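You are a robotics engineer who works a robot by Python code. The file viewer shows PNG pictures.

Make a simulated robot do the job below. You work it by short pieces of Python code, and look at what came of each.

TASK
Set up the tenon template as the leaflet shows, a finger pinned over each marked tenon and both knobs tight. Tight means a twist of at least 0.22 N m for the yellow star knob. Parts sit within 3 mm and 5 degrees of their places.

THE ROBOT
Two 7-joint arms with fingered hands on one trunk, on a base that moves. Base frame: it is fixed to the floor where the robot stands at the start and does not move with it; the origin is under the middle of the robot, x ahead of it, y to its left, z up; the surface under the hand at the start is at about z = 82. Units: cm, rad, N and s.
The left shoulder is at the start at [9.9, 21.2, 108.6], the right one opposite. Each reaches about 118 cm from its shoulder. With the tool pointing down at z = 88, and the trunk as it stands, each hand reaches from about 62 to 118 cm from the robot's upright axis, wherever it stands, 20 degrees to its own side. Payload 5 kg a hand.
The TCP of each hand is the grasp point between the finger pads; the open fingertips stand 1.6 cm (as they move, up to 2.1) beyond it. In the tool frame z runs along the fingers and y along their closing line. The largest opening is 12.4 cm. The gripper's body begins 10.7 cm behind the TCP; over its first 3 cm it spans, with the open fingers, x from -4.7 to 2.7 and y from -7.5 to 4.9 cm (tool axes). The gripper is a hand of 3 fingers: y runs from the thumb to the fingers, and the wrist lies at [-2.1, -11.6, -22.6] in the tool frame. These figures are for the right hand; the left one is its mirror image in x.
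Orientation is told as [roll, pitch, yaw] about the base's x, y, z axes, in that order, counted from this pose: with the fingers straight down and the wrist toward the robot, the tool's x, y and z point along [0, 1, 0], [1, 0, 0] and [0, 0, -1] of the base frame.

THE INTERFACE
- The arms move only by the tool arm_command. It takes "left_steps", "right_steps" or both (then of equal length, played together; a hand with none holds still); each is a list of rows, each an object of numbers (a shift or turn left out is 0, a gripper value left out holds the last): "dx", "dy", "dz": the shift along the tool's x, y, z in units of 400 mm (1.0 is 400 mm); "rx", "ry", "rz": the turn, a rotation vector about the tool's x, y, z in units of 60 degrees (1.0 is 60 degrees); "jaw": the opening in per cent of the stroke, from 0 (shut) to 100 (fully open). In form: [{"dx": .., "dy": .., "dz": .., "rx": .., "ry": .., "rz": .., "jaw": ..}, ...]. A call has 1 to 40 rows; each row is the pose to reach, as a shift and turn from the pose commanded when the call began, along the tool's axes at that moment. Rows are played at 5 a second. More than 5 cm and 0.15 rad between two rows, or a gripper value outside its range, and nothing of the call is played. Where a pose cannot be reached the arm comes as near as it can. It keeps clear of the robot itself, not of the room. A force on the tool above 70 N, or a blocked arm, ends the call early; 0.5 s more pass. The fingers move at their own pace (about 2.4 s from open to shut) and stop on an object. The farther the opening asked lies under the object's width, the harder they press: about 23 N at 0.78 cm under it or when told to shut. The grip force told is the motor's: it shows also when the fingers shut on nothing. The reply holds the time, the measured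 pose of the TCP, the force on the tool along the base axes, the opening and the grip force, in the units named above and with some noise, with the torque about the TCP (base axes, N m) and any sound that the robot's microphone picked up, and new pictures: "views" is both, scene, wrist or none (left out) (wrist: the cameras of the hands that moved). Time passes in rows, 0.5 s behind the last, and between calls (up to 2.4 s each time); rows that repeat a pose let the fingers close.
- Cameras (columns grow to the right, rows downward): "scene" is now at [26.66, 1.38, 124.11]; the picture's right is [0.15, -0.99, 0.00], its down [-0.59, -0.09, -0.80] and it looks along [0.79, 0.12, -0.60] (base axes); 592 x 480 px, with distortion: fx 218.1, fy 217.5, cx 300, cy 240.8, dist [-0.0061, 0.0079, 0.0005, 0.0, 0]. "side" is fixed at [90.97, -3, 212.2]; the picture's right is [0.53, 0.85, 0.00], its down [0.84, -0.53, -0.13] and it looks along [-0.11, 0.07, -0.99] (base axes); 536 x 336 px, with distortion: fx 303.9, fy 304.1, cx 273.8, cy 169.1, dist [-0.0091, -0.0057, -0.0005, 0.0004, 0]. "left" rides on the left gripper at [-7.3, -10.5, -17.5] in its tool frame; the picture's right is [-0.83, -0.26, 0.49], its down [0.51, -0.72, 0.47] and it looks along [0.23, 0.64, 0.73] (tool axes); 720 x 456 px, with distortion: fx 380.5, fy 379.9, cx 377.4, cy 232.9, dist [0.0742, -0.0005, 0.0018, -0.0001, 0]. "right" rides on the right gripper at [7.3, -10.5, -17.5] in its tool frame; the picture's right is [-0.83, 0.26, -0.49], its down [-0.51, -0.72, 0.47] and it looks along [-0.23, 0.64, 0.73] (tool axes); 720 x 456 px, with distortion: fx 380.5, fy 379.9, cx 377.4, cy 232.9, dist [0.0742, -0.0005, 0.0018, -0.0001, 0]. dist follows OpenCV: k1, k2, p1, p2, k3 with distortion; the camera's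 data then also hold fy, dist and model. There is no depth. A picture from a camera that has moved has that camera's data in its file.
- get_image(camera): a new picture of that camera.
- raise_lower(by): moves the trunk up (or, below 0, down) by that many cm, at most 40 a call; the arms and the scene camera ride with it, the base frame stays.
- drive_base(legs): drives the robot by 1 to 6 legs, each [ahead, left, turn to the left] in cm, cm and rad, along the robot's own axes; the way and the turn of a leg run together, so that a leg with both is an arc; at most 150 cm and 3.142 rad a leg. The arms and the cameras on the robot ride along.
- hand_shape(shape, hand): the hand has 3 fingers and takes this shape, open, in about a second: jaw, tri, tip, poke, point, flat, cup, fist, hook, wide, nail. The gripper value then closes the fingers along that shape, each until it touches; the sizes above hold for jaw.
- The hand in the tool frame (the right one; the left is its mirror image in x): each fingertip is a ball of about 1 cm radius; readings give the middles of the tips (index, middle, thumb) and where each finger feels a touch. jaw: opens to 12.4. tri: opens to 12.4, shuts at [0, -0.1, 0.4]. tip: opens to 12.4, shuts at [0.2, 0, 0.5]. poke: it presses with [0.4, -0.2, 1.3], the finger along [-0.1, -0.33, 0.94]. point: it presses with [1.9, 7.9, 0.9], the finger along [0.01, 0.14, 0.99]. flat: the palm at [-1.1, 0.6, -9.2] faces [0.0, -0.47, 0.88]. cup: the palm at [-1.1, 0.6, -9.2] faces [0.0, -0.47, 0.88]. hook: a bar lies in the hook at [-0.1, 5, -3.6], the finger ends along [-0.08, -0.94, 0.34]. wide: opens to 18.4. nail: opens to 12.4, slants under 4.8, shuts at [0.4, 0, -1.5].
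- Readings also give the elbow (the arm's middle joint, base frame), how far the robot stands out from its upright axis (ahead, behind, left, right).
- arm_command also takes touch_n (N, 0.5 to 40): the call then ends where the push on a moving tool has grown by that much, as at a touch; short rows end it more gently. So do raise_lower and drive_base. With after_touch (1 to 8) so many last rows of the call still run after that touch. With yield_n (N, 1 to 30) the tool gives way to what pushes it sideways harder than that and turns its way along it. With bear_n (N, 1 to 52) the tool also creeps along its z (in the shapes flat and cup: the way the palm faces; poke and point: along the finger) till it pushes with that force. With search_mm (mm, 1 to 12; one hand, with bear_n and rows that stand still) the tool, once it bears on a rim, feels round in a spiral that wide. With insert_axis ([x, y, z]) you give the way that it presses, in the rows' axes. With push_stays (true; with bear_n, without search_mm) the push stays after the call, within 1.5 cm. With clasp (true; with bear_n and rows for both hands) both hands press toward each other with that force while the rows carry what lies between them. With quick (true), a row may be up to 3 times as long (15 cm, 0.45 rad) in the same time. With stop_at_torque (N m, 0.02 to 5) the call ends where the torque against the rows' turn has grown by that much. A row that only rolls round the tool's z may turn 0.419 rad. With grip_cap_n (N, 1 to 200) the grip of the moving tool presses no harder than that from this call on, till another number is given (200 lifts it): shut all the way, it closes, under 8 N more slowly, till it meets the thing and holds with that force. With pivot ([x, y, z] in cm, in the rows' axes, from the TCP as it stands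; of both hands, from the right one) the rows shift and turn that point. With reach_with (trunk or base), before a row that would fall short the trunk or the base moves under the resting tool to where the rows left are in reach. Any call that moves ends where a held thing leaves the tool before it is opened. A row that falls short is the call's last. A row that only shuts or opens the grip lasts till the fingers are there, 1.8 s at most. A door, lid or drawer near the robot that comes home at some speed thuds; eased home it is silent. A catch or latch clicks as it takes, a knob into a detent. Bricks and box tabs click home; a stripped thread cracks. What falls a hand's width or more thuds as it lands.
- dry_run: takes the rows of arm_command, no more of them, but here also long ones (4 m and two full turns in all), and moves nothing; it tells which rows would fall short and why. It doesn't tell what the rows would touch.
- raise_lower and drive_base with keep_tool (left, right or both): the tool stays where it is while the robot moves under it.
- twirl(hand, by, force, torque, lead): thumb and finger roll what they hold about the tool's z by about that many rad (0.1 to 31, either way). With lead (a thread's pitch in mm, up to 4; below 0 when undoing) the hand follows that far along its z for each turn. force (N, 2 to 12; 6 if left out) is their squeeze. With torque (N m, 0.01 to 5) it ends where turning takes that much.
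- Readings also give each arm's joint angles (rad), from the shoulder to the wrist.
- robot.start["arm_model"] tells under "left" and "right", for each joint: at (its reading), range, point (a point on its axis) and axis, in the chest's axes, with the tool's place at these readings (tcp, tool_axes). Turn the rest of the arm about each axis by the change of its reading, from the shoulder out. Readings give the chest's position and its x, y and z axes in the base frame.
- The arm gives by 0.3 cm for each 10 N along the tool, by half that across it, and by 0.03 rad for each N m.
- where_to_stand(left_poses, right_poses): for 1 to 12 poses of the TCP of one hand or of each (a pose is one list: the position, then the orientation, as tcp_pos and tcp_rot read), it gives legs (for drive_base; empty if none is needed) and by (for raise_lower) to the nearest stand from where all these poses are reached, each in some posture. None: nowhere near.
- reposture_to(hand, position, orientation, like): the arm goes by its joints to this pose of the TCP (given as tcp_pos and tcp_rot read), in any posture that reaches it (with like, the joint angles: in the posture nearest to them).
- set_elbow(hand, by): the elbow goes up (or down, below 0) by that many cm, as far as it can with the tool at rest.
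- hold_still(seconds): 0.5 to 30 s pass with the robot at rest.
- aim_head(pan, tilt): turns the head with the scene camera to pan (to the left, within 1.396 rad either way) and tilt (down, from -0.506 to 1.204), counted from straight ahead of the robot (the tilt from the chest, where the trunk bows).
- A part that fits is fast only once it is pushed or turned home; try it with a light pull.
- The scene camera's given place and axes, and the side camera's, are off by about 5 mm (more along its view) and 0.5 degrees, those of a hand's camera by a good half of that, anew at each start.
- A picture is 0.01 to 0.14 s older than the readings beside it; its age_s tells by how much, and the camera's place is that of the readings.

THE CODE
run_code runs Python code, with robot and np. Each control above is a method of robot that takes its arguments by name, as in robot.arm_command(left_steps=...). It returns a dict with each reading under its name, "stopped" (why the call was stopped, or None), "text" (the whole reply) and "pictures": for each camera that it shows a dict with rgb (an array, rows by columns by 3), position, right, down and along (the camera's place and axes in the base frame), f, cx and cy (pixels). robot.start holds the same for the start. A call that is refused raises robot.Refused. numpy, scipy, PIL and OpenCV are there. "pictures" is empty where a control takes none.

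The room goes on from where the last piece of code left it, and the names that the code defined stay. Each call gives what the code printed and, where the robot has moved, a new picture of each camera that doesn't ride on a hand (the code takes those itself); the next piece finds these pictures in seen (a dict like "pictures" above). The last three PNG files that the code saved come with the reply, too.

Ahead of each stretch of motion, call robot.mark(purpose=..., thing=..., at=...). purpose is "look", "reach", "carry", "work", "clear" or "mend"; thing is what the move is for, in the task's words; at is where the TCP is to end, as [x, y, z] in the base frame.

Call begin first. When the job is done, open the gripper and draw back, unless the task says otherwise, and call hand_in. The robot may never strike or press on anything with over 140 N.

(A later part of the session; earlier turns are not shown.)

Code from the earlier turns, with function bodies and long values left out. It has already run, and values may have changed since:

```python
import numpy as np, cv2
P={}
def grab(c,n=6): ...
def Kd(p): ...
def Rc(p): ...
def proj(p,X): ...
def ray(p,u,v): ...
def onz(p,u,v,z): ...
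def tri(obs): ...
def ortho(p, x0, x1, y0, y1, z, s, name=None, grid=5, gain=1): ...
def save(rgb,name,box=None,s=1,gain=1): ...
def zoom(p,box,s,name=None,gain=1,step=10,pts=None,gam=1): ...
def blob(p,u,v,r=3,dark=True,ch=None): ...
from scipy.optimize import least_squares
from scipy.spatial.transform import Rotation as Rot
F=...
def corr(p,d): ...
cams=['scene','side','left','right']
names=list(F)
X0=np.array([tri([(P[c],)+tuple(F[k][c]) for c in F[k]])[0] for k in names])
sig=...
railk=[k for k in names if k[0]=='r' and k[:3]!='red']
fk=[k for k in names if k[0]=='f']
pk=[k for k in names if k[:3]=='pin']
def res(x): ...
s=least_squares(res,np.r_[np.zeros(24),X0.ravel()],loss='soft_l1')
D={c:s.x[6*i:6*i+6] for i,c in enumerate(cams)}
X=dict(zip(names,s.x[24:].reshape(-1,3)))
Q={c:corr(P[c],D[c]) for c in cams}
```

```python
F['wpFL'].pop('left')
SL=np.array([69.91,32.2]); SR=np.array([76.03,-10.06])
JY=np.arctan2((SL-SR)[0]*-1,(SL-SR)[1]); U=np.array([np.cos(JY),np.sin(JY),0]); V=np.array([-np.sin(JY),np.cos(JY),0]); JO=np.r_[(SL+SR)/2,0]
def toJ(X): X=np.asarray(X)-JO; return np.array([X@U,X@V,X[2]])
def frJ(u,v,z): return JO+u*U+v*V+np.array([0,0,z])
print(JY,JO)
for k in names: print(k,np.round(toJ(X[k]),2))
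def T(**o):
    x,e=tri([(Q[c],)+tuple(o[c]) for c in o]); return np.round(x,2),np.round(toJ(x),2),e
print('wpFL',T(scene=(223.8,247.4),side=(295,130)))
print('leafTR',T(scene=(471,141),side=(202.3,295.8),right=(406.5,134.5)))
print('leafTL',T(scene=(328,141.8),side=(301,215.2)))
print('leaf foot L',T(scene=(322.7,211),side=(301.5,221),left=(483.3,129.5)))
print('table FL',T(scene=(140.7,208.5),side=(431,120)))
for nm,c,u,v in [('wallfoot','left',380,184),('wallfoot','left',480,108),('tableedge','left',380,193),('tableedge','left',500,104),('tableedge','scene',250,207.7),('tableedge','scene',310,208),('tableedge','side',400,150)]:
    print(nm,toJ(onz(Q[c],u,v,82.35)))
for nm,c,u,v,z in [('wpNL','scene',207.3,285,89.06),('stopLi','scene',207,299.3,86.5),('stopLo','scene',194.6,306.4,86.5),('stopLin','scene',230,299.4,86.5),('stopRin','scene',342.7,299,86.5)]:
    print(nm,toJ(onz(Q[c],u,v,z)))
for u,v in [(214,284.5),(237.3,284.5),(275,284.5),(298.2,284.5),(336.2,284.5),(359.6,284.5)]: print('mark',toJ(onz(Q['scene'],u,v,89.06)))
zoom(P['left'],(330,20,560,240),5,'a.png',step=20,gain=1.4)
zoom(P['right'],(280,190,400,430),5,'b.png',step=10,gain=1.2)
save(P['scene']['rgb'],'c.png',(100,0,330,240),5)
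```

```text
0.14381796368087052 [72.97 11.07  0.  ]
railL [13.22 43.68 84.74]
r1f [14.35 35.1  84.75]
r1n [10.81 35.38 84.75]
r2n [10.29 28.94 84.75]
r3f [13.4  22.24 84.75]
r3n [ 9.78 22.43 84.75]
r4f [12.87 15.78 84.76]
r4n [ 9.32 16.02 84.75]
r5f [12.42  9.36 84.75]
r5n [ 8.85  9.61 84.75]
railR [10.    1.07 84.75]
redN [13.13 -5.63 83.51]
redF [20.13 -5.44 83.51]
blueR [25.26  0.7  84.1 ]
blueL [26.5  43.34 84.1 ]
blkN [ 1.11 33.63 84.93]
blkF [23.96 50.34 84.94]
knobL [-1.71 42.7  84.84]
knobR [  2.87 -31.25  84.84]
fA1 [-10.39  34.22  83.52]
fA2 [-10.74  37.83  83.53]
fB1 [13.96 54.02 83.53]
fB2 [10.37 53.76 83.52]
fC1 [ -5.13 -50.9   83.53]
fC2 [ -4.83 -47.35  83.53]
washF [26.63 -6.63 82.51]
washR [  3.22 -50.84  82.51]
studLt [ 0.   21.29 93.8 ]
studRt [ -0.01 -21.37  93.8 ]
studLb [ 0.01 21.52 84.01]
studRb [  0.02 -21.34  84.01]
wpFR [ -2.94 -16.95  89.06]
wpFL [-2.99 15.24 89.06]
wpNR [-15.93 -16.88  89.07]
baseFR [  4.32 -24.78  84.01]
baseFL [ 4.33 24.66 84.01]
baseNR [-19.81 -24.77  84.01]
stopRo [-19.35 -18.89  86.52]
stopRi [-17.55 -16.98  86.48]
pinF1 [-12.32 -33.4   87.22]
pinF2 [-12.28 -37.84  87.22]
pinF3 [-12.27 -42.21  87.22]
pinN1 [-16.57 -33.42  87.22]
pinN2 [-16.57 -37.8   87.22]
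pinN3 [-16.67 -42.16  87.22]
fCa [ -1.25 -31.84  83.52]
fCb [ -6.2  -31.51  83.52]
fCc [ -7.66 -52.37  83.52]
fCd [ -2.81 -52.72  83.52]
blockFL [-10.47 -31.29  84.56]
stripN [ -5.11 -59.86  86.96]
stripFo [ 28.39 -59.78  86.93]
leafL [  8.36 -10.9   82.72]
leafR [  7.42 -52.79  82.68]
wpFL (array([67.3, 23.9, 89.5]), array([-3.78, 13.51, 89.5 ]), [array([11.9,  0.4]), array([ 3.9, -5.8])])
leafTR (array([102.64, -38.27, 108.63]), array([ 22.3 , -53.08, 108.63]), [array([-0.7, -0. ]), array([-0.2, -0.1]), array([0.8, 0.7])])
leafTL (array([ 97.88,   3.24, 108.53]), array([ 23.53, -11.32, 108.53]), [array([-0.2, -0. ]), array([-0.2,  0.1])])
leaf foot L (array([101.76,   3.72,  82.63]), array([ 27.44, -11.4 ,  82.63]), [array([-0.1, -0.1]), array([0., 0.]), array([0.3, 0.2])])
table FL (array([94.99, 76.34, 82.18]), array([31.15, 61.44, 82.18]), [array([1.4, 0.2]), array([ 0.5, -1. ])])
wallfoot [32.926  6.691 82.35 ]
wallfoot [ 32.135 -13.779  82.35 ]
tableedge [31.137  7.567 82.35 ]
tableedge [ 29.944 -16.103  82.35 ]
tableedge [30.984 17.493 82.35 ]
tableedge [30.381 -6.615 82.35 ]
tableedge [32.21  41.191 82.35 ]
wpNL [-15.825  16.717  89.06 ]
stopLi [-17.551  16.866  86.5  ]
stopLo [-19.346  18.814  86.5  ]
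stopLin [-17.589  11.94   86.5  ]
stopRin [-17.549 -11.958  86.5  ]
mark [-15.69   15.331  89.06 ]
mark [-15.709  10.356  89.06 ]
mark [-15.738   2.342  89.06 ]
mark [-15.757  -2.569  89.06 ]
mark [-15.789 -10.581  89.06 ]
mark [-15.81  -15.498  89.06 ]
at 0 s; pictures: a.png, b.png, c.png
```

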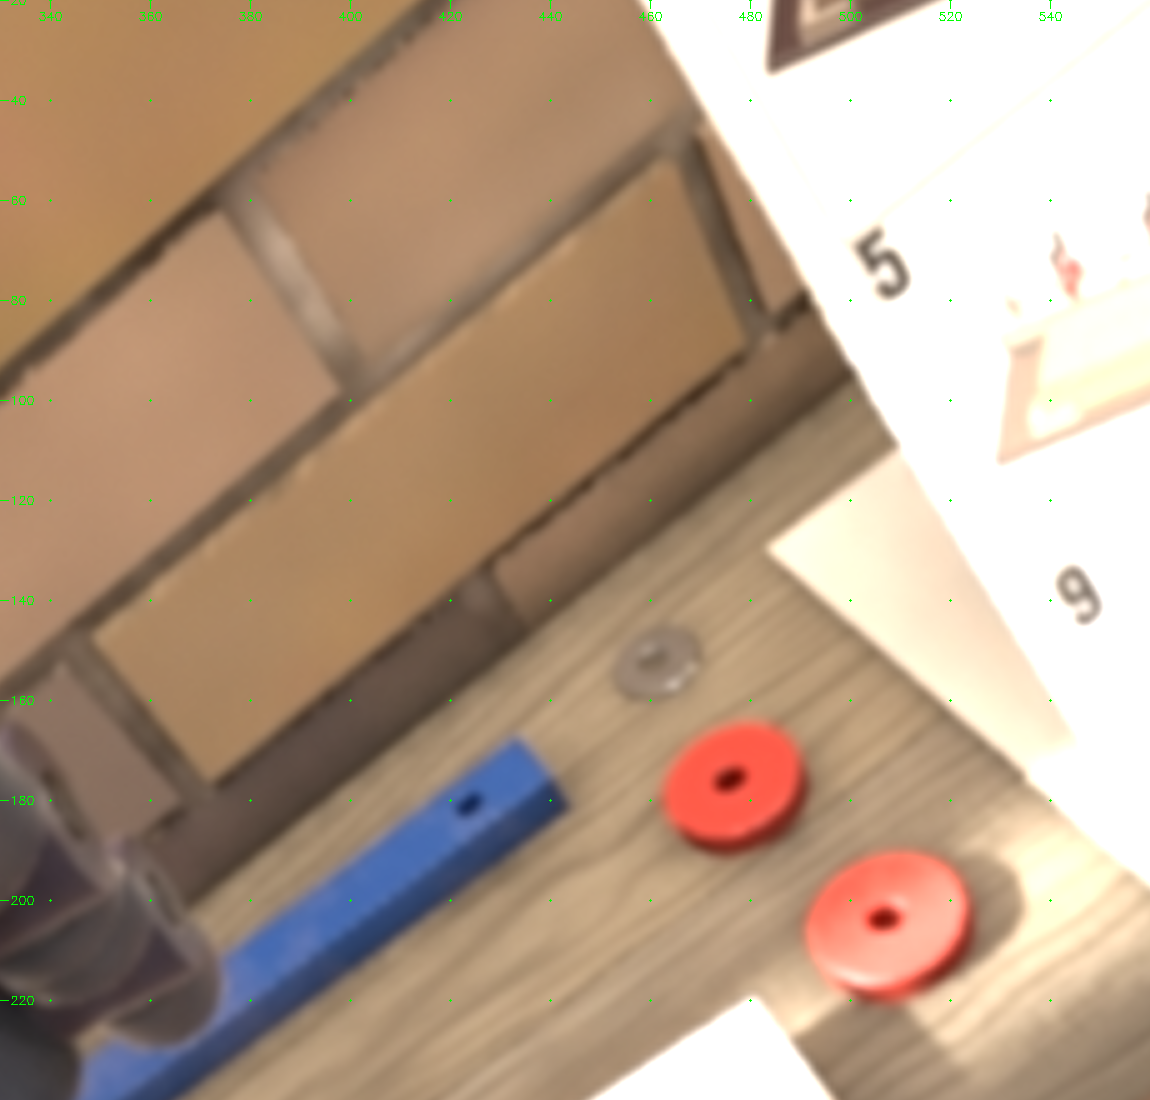

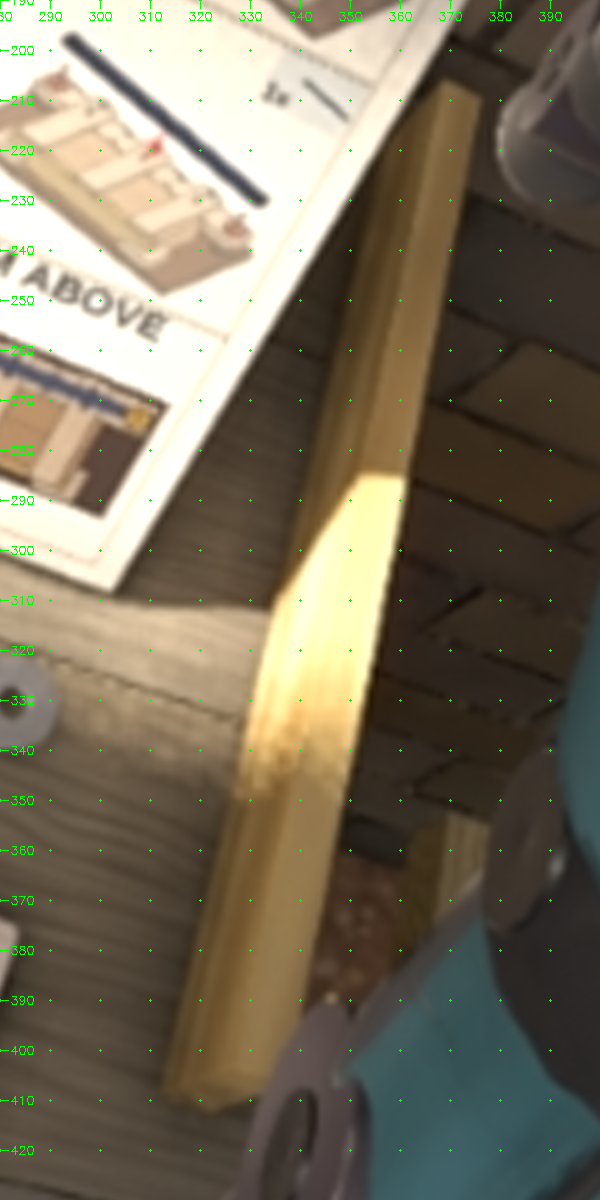

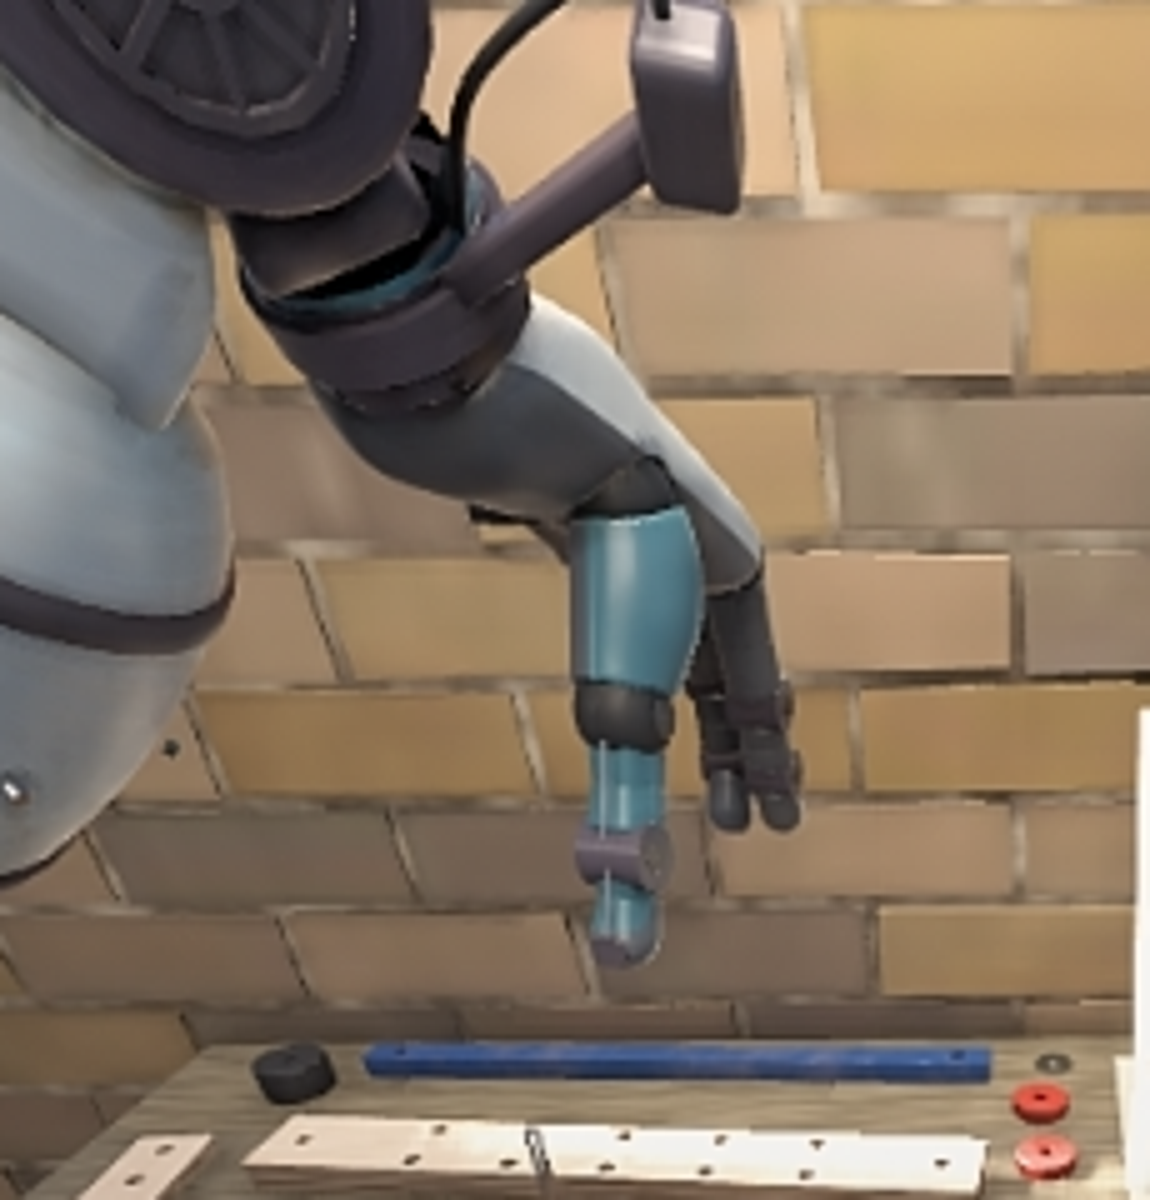

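```python
def warp(p,pts):
    uv=proj(p,pts).astype(np.float32)
    return cv2.remap(np.asarray(p['rgb']).astype(np.float32),uv[...,0],uv[...,1],cv2.INTER_LINEAR)
def gridJ(u,v,z): return JO+u[...,None]*U+v[...,None]*V+z[...,None]*np.array([0,0,1.])
for (c,v0,v1,z0,z1) in [('left',-8,6,86,108),('right',-75,-58,100,118)]:
    out=[]
    for uw in np.arange(31,42,0.5):
        vv,zz=np.meshgrid(np.arange(v1,v0,-.1),np.arange(z1,z0,-.1))
        pts=gridJ(np.full_like(vv,uw),vv,zz)
        a=warp(Q['scene'],pts).mean(2); b=warp(Q[c],pts).mean(2)
        a=cv2.GaussianBlur(a,(0,0),3)-cv2.GaussianBlur(a,(0,0),15); b=cv2.GaussianBlur(b,(0,0),3)-cv2.GaussianBlur(b,(0,0),15)
        out.append((uw,round(np.corrcoef(a.ravel(),b.ravel())[0,1],2)))
    print(c,sorted(out,key=lambda t:-t[1])[:4])
# strip corners
for nm,u,v in [('far outer',376,209.7),('far inner',368.3,206),('near inner',322,404),('near outer',335,407)]:
    print(nm,toJ(onz(Q['right'],u,v,86.95)))
for nm,u,v in [('in mid',350.5,286),('out mid',361,286),('in2',334,347),('out2',349.5,347)]:
    print(nm,toJ(onz(Q['right'],u,v,86.95)))
for nm,u,v in [('foot',312.7,407.5),('foot2',334,313)]: print(nm,toJ(onz(Q['right'],u,v,82.35)))
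for nm,u,v in [('foot',508.5,271.5),('footo',514.5,271.5),('foot2',474.5,240)]: print(nm,toJ(onz(Q['scene'],u,v,82.35)))
for nm,u,v in [('top',519.7,257.8),('topo',525.8,257.7)]: print(nm,toJ(onz(Q['scene'],u,v,86.95)))

B0=np.array([[0,1,0],[1,0,0],[0,0,-1.]]).T
def Rt(rot): return Rot.from_euler('xyz',rot).as_matrix()@B0
def rpy(R): return Rot.from_matrix(R@B0.T).as_euler('xyz')
S=robot.start
CMD={h:(np.array(S[h+'_tcp_pos'],float),Rt(S[h+'_tcp_rot'])) for h in('left','right')}
def rowof(base,p,R,jaw=None):
    p0,R0=base
    d=R0.T@(np.asarray(p)-p0)/40; r=Rot.from_matrix(R0.T@R).as_rotvec()/(np.pi/3)
    o=dict(dx=d[0],dy=d[1],dz=d[2],rx=r[0],ry=r[1],rz=r[2])
    o={k:float(v) for k,v in o.items()}
    if jaw is not None: o['jaw']=float(np.clip(jaw,0,100))
    return o
def dry(h,poses):
    try:
        r=robot.dry_run(**{h+'_steps':[rowof(CMD[h],p,Rt(o)) for p,o in poses]})
        print(r['text']); return r
    except robot.Refused as e: print('refused',e)
r=dry('right',[(frJ(8,-59,100),[0,0,JY+np.pi/2]),(frJ(8,-59,86.5),[0,0,JY+np.pi/2]),(frJ(0,-59,97),[0,0,JY+np.pi/2]),(frJ(-16,-30,97),[0,0,JY+.7]),(frJ(-16.7,-3,97),[0,0,JY]),(frJ(-16.7,-3,90),[0,0,JY])])
print({k:v for k,v in r.items() if k!='text'})
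```

```text
left [(np.float64(31.0), np.float64(0.69)), (np.float64(31.5), np.float64(0.69)), (np.float64(32.0), np.float64(0.66)), (np.float64(32.5), np.float64(0.58))]
right [(np.float64(31.0), np.float64(0.19)), (np.float64(31.5), np.float64(0.19)), (np.float64(32.0), np.float64(0.18)), (np.float64(32.5), np.float64(0.14))]
far outer [ 28.383 -59.812  86.95 ]
far inner [ 28.375 -58.181  86.95 ]
near inner [ -5.597 -57.527  86.95 ]
near outer [ -5.523 -59.341  86.95 ]
in mid [ 11.552 -57.993  86.95 ]
out mid [ 12.253 -59.727  86.95 ]
in2 [  1.688 -57.469  86.95 ]
out2 [  2.392 -59.752  86.95 ]
foot [ -5.259 -58.029  82.35 ]
foot2 [  8.573 -57.946  82.35 ]
foot [ -5.408 -58.001  82.35 ]
footo [ -5.408 -59.545  82.35 ]
foot2 [  8.567 -57.963  82.35 ]
top [ -5.142 -58.401  86.95 ]
topo [ -5.107 -59.921  86.95 ]
right hand would fall short: row 5, 6 (row 5: joint 2 at its end (1 is at the shoulder); short by 1.6 cm and 0.035 rad; another posture of the arm reaches the last pose; with reach_with the robot looks for a place from which the rows are in reach)
right fingertips at the last pose, as now bent (base frame): [[63.9, 7.6, 89.6], [64.3, 5.2, 89.5], [49.8, 4.7, 89.8]]
{'stopped': None, 'right hand would fall short': 'row 5, 6 (row 5: joint 2 at its end (1 is at the shoulder); short by 1.6 cm and 0.035 rad; another posture of the arm reaches the last pose; with reach_with the robot looks for a place from which the rows are in reach)', 'right fingertips at the last pose, as now bent (base frame)': [[63.9, 7.6, 89.6], [64.3, 5.2, 89.5], [49.8, 4.7, 89.8]], 'pictures': {}}
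at 0 s; pictures: scene, side
```

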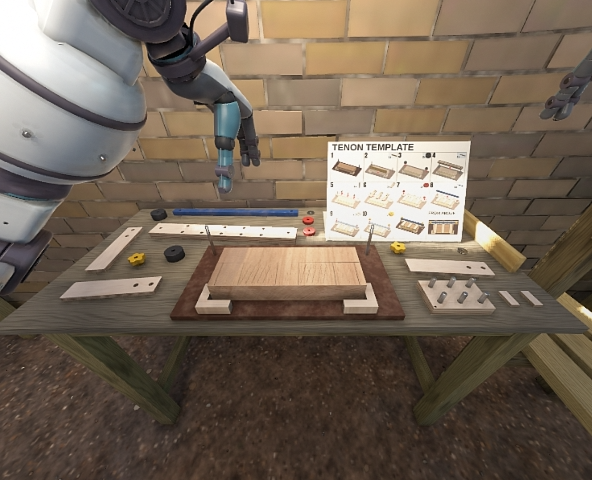

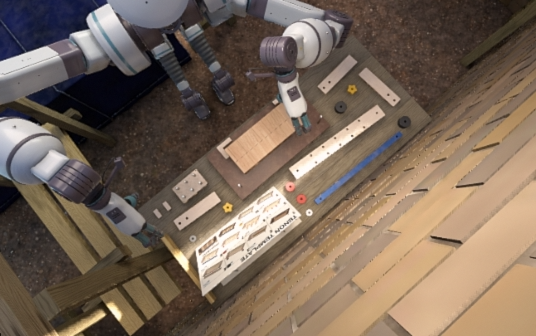

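```python
for (c,v0,v1,z0,z1) in [('left',-8,6,86,108),('right',-75,-58,100,118)]:
    out=[]
    for uw in np.arange(27,34,0.25):
        vv,zz=np.meshgrid(np.arange(v1,v0,-.1),np.arange(z1,z0,-.1))
        pts=gridJ(np.full_like(vv,uw),vv,zz)
        a=warp(Q['scene'],pts).mean(2); b=warp(Q[c],pts).mean(2)
        a=cv2.GaussianBlur(a,(0,0),3)-cv2.GaussianBlur(a,(0,0),15); b=cv2.GaussianBlur(b,(0,0),3)-cv2.GaussianBlur(b,(0,0),15)
        out.append((float(uw),float(round(np.corrcoef(a.ravel(),b.ravel())[0,1],3))))
    print(c,sorted(out,key=lambda t:-t[1])[:4])
zoom(P['scene'],(470,20,592,440),3,'a.png',step=20,gain=1.5)
zoom(P['side'],(0,60,240,336),4.5,'b.png',step=20,gain=1.6)
zoom(P['right'],(330,250,720,456),3.5,'c.png',step=20,gain=1.8)
```

```text
left [(31.25, 0.69), (31.5, 0.69), (31.0, 0.689), (30.75, 0.681)]
right [(31.25, 0.193), (31.5, 0.192), (31.0, 0.188), (31.75, 0.186)]
at 0 s; pictures: a.png, b.png, c.png
```

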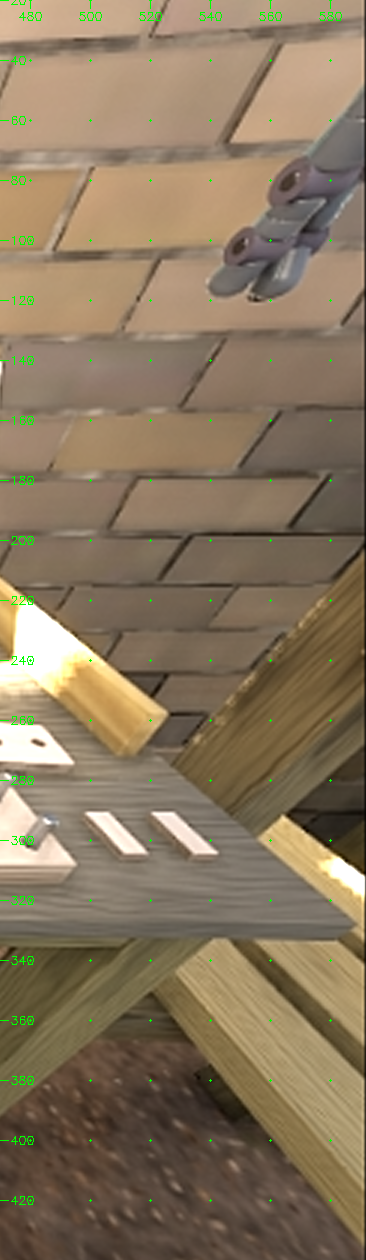

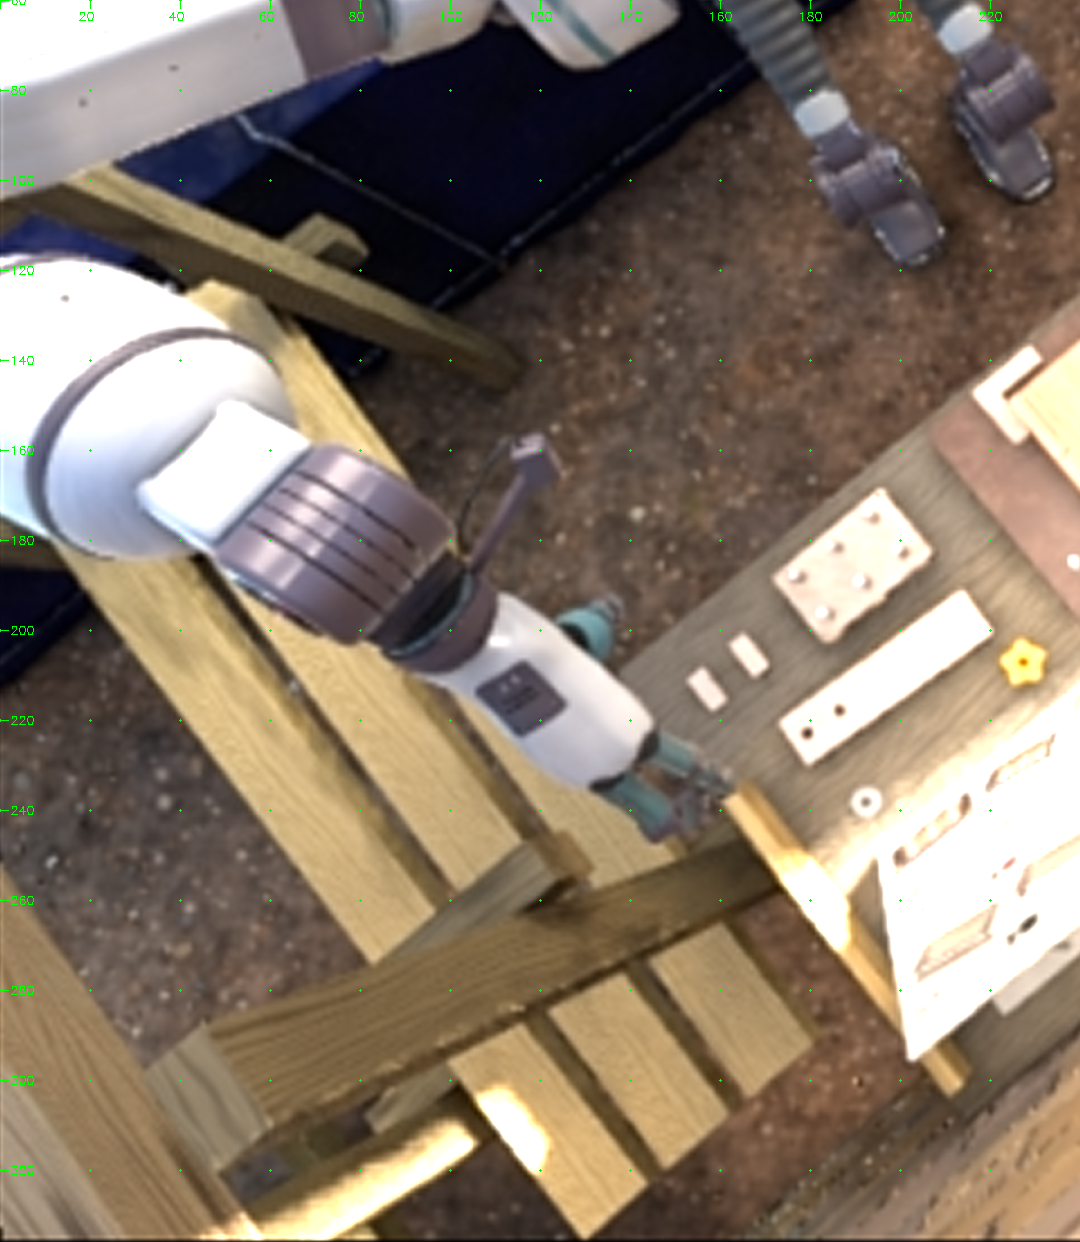

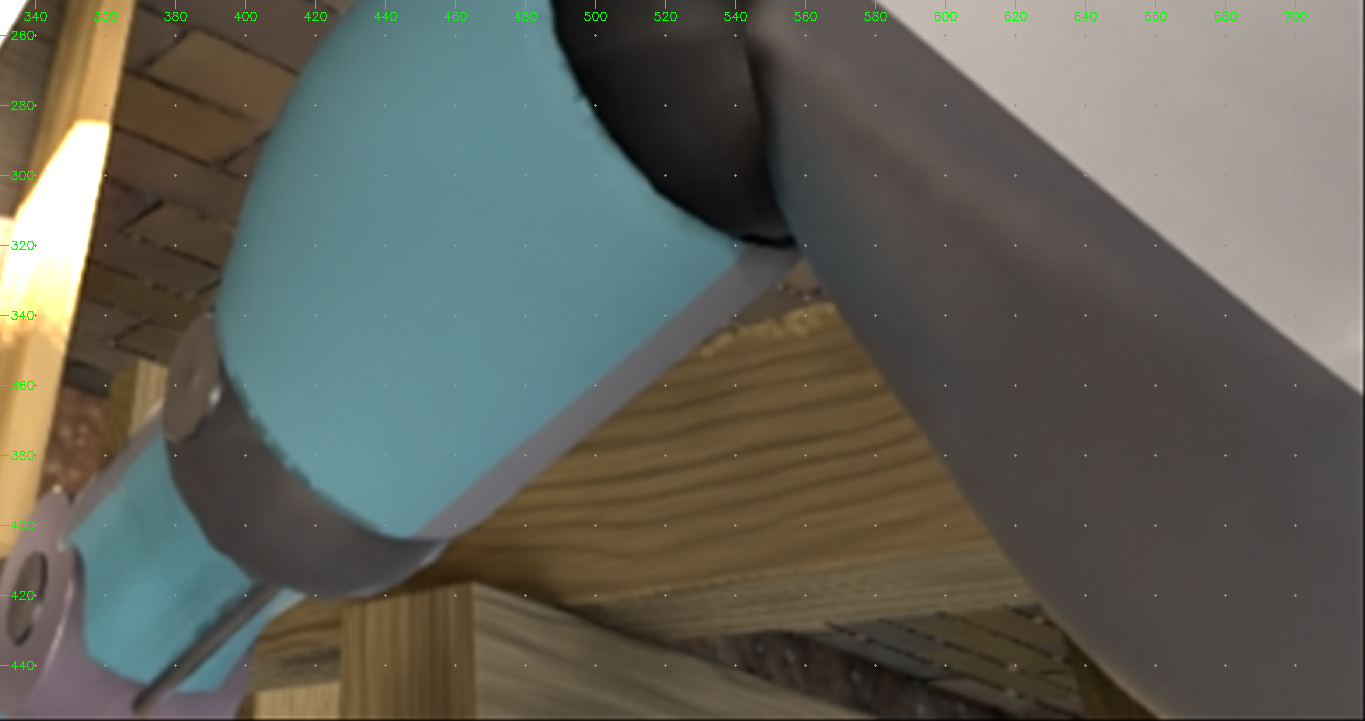

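```python
def plane(p,a,b):
    n=np.cross(ray(p,*a),ray(p,*b)); n/=np.linalg.norm(n); return n,n@p['position']
n,d=plane(Q['scene'],(527,274),(592,204))
for uv in [(172,257),(110,286),(60,310)]:
    r_=ray(Q['side'],*uv); o=Q['side']['position']; t=(d-n@o)/(n@r_); print(o+t*r_, proj(Q['right'],o+t*r_))
AM=S['arm_model']
def chest(r): 
    return np.array(r['chest position'],float),np.array(r['chest axes'],float).T
CH=chest(S)
def fk(h,q,ch=None):
    ch=ch or CH
    m=AM[h]; R=np.eye(3); t=np.zeros(3); pts=[]; axs=[]
    for i in range(7):
        a=np.array(m['axis'][i]); a=a/np.linalg.norm(a); p=np.array(m['point'][i])
        pts.append(R@p+t); axs.append(R@a)
        th=q[i]-m['at'][i]
        Kx=np.array([[0,-a[2],a[1]],[a[2],0,-a[0]],[-a[1],a[0],0]])
        Ri=np.eye(3)+np.sin(th)*Kx+(1-np.cos(th))*Kx@Kx
        t=t+R@(p-Ri@p); R=R@Ri
    c,C=ch
    return c+C@(R@np.array(m['tcp'])+t), C@R@np.array(m['tool_axes']).T, np.array([c+C@p for p in pts]), np.array([C@a for a in axs])
for h in('left','right'):
    p,R,pts,ax=fk(h,S[h+'_joint angles']); print(p,rpy(R)); print(pts)
def ik(h,p,R,q0,ch=None,it=60):
    rg=np.array(AM[h]['range']); q=np.array(q0,float)
    for i in range(it):
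        pp,RR,pts,ax=fk(h,q,ch)
        e=np.r_[(p-pp)/30,Rot.from_matrix(R@RR.T).as_rotvec()]
        if np.linalg.norm(e)<3e-4: break
        Jm=np.vstack([np.cross(ax,pp-pts).T/30,ax.T])
        free=np.ones(7,bool)
        for k in range(3):
            Jf=Jm*free
            dq=Jf.T@np.linalg.solve(Jf@Jf.T+1e-3*np.eye(6),e)
            bad=((q<=rg[:,0]+1e-6)&(dq<0))|((q>=rg[:,1]-1e-6)&(dq>0))
            if not bad.any(): break
            free&=~bad
        dq*=min(1,0.3/max(abs(dq).max(),1e-9))
        q=np.clip(q+dq,rg[:,0],rg[:,1])
    return q,np.linalg.norm(e)
def sols(h,p,rot,n=25,ch=None,show=True):
    rg=np.array(AM[h]['range']); rs=np.random.RandomState(0); out=[]
    for i in range(n):
        q,e=ik(h,np.array(p),Rt(rot),rs.uniform(rg[:,0],rg[:,1]) if i else S[h+'_joint angles'],ch)
        if e<1e-3: out.append((np.minimum(q-rg[:,0],rg[:,1]-q).min(),q,fk(h,q,ch)[2][3]))
    out.sort(key=lambda t:-t[0])
    if show:
        for m,q,el in out[:6]: print('  margin %.2f'%m,np.round(q,2),np.round(el))
    return out
for nm,h,p,o in [('strip pick','right',frJ(8,-59,86.5),[0,0,JY+np.pi/2]),('strip place','right',frJ(-16.7,-3,90),[0,0,JY]),('strip place hi','right',frJ(-16.7,-3,97),[0,0,JY])]:
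    print(nm); sols(h,p,o,40)
```

```text
[ 84.394 -60.35   53.964] [331.975 411.777]
[ 84.135 -60.767 111.903] [568.474 340.979]
[ 84.171 -61.079 134.579] [959.558 240.37 ]
[ 66.561  19.004 109.657] [ 0.001 -0.     0.001]
[[  9.935  12.8   108.61 ]
 [  9.935  21.18  108.61 ]
 [ 19.897  31.249 106.256]
 [ 45.319  53.111 103.129]
 [ 50.629  43.738 112.943]
 [ 54.972  21.101 132.199]
 [ 58.283  21.108 127.813]]
[ 72.422 -37.659 118.487] [ 0.001 -0.001 -0.001]
[[  9.935 -12.79  108.61 ]
 [  9.935 -21.16  108.61 ]
 [ 12.425 -33.012 116.324]
 [ 21.552 -59.454 135.076]
 [ 35.03  -54.95  138.373]
 [ 60.823 -39.809 141.03 ]
 [ 64.142 -39.808 136.638]]
strip pick
  margin 0.34 [ 2.33  0.64 -2.03  0.53 -0.57  1.67  1.27] [ 50. -47. 112.]
  margin 0.30 [ 2.26  0.66 -1.75  0.53  2.34 -1.71 -1.82] [ 50. -48. 110.]
  margin 0.18 [ 2.1   0.65 -1.17  0.53 -1.27  1.82  1.39] [ 50. -47. 106.]
  margin 0.10 [ 2.02  0.61 -0.83  0.53  1.59 -1.91 -1.74] [ 51. -46. 104.]
  margin 0.09 [ 2.01  0.6  -0.8   0.53  1.55 -1.91 -1.74] [ 51. -46. 103.]
  margin 0.07 [-1.03  2.49  1.92  0.53  1.92 -1.81 -1.75] [ 50. -47. 106.]
strip place
  margin 0.18 [ 2.14  0.51 -1.4   2.34 -2.17  1.75 -1.56] [ 53. -41. 106.]
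  margin 0.10 [ 2.87  0.38 -2.1   2.34 -1.97  1.11 -1.22] [ 47. -36. 135.]
  margin 0.06 [ 1.88  0.44 -1.16  2.34 -2.3   1.95 -1.73] [ 53. -38.  96.]
  margin 0.04 [ 1.86  0.43 -1.14  2.34  0.83 -1.97  1.4 ] [ 53. -38.  95.]
  margin 0.03 [ 1.84  0.42 -1.13  2.34  0.82 -1.98  1.39] [ 53. -38.  94.]
  margin 0.02 [ 1.83  0.42 -1.11  2.34 -2.34  1.99 -1.77] [ 52. -38.  94.]
strip place hi
  margin 0.21 [ 2.26  0.5  -1.34  2.31 -2.01  1.76 -1.57] [ 53. -41. 112.]
  margin 0.06 [ 2.05  0.43 -1.14  2.31  1.02 -1.95  1.46] [ 54. -38. 103.]
  margin 0.05 [ 2.04  0.43 -1.13  2.31 -2.12  1.96 -1.68] [ 54. -38. 103.]
  margin 0.04 [ 2.03  0.43 -1.12  2.31 -2.13  1.97 -1.69] [ 54. -38. 103.]
  margin 0.00 [ 1.99  0.41 -1.08  2.31 -2.15  2.   -1.71] [ 54. -37. 101.]
at 0 s; pictures: none, as the robot has not moved
```

```python
s_=Q['side']
for uv in [(46,287),(60,310),(32,298),(48,320)]: print('post top',onz(s_,*uv,134.6))
print('near post foot',onz(s_,115,141,0),onz(s_,112,146,0),onz(s_,105,135,0))
for z in (60,80,100,120,134.6): print(z,proj(s_,np.r_[onz(s_,115,141,0)[:2],z]))
for z in (130,140,150):
    print('top rail',z,onz(s_,0,252,z),onz(s_,53,335,z))
print('brace',T(side=(126,244.5),right=(466,417)))
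print('brace',T(side=(131,254),right=(427,420)))
ortho(Q['side'],10,120,-110,-20,134.6,8,'a.png',grid=10,gain=1.5)
ortho(Q['side'],10,120,-110,-20,45,8,'b.png',grid=10,gain=1.5)
```

```text
post top [ 77.457 -61.543 134.6  ]
post top [ 84.173 -61.063 134.6  ]
post top [ 77.953 -65.797 134.6  ]
post top [ 84.7   -64.741 134.6  ]
near post foot [ -9.706 -74.631   0.   ] [ -7.644 -78.192  -0.   ] [-17.445 -78.683  -0.   ]
60 [ 55.486 116.008]
80 [ 24.635 103.006]
100 [-15.905  85.855]
120 [-70.856  62.443]
134.6 [-123.702   39.654]
top rail 130 [ 61.996 -71.664 130.   ] [ 88.318 -69.    130.   ]
top rail 140 [ 65.52  -63.311 140.   ] [ 88.644 -60.971 140.   ]
top rail 150 [ 69.043 -54.957 150.   ] [ 88.97  -52.941 150.   ]
brace (array([ 74.47, -52.91, 106.75]), array([ -7.69, -63.53, 106.75]), [array([-1.3,  0.1]), array([-3.8, -3.2])])
brace (array([ 77.01, -57.98,  94.3 ]), array([ -5.9 , -68.92,  94.3 ]), [array([ 1.3, -0.3]), array([3.3, 2.3])])
at 0 s; pictures: a.png, b.png
```

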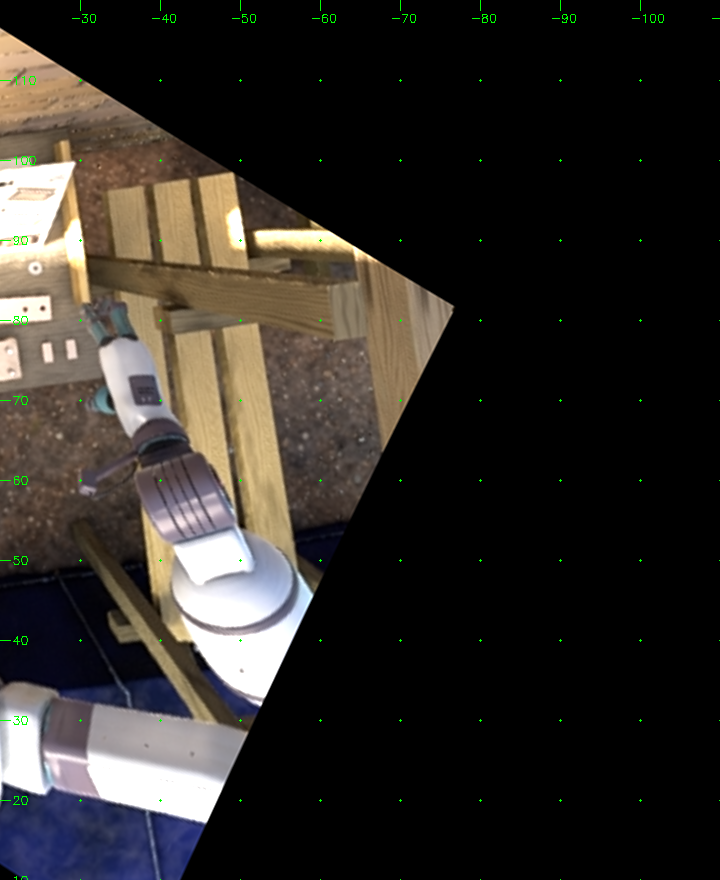

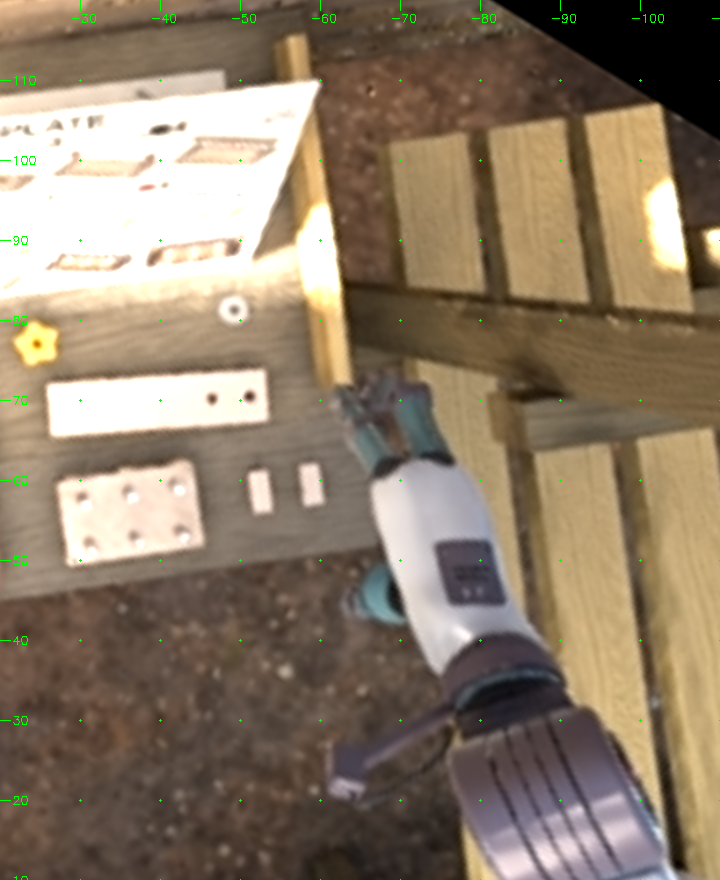

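```python
print('brace top far',T(side=(125,256),right=(466,417)))
print('brace bot far',T(side=(131,254),right=(427,420)))
for p in [(77.5,-61.5,100),(84.2,-61.06,100),(78,-65.8,100)]: print(toJ(np.array(p)))
print(toJ(np.array([65.5,-63.3,140])),toJ(np.array([88.6,-61,140])),toJ(np.array([21.5,-59.1,135])))
for uj in (8,11.5):
  for roll in (0,):
    print(uj)
    o=sols('right',frJ(uj,-59,86.5),[0,0,JY+np.pi/2],40,show=False)
    for m,q,el in o[:12]:
        pts=fk('right',q)[2]; print('%.2f'%m,np.round(q,2),[np.round(toJ(pts[i])).tolist() for i in(3,4,5,6)])
zoom(P['side'],(0,100,200,280),7,'a.png',step=20,gain=1.0)
```

```text
brace top far (array([ 76.98, -57.83, 100.73]), array([ -5.9 , -68.76, 100.73]), [array([-0.7,  0.1]), array([-1.8, -1.5])])
brace bot far (array([ 77.01, -57.98,  94.3 ]), array([ -5.9 , -68.92,  94.3 ]), [array([ 1.3, -0.3]), array([3.3, 2.3])])
[ -5.918 -72.47  100.   ]
[  0.776 -72.995 100.   ]
[ -6.039 -76.797 100.   ]
[-18.052 -72.532 140.   ] [  5.139 -73.566 140.   ] [-60.996 -62.069 135.   ]
8
0.34 [ 2.33  0.64 -2.03  0.53 -0.57  1.67  1.27] [[-31.0, -54.0, 112.0], [-18.0, -62.0, 112.0], [10.0, -71.0, 109.0], [10.0, -67.0, 105.0]]
0.30 [ 2.26  0.66 -1.75  0.53  2.34 -1.71 -1.82] [[-31.0, -55.0, 110.0], [-19.0, -62.0, 110.0], [10.0, -71.0, 109.0], [10.0, -67.0, 105.0]]
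0.18 [ 2.1   0.65 -1.17  0.53 -1.27  1.82  1.39] [[-31.0, -55.0, 106.0], [-18.0, -62.0, 106.0], [10.0, -71.0, 109.0], [10.0, -67.0, 105.0]]
0.10 [ 2.02  0.61 -0.83  0.53  1.59 -1.91 -1.74] [[-30.0, -53.0, 104.0], [-18.0, -61.0, 104.0], [10.0, -71.0, 109.0], [10.0, -67.0, 105.0]]
0.09 [ 2.01  0.6  -0.8   0.53  1.55 -1.91 -1.74] [[-30.0, -53.0, 103.0], [-18.0, -61.0, 104.0], [10.0, -71.0, 109.0], [10.0, -67.0, 105.0]]
0.07 [-1.03  2.49  1.92  0.53  1.92 -1.81 -1.75] [[-31.0, -55.0, 106.0], [-19.0, -62.0, 106.0], [10.0, -71.0, 109.0], [10.0, -67.0, 105.0]]
0.07 [ 1.99  0.58 -0.69  0.53  1.46 -1.94 -1.74] [[-30.0, -53.0, 103.0], [-17.0, -60.0, 103.0], [10.0, -71.0, 109.0], [10.0, -67.0, 105.0]]
0.06 [-0.8   2.51  1.07  0.53  2.6  -1.66 -1.88] [[-31.0, -54.0, 112.0], [-18.0, -62.0, 112.0], [10.0, -71.0, 109.0], [10.0, -67.0, 105.0]]
0.06 [ 1.99  0.58 -0.66  0.53 -1.71  1.95  1.4 ] [[-30.0, -53.0, 103.0], [-17.0, -60.0, 103.0], [10.0, -71.0, 109.0], [10.0, -67.0, 105.0]]
0.05 [-0.78  2.52  0.97  0.53  2.69 -1.65 -1.9 ] [[-31.0, -54.0, 113.0], [-18.0, -61.0, 113.0], [10.0, -71.0, 109.0], [10.0, -67.0, 105.0]]
0.03 [-0.75  2.53  0.85  0.53 -0.35  1.64  1.21] [[-30.0, -54.0, 114.0], [-18.0, -61.0, 114.0], [10.0, -71.0, 109.0], [10.0, -67.0, 105.0]]
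0.01 [ 1.96  0.54 -0.46  0.53 -1.89  2.    1.39] [[-29.0, -52.0, 102.0], [-17.0, -59.0, 102.0], [10.0, -71.0, 109.0], [10.0, -67.0, 105.0]]
11.5
at 0 s; pictures: a.png
```

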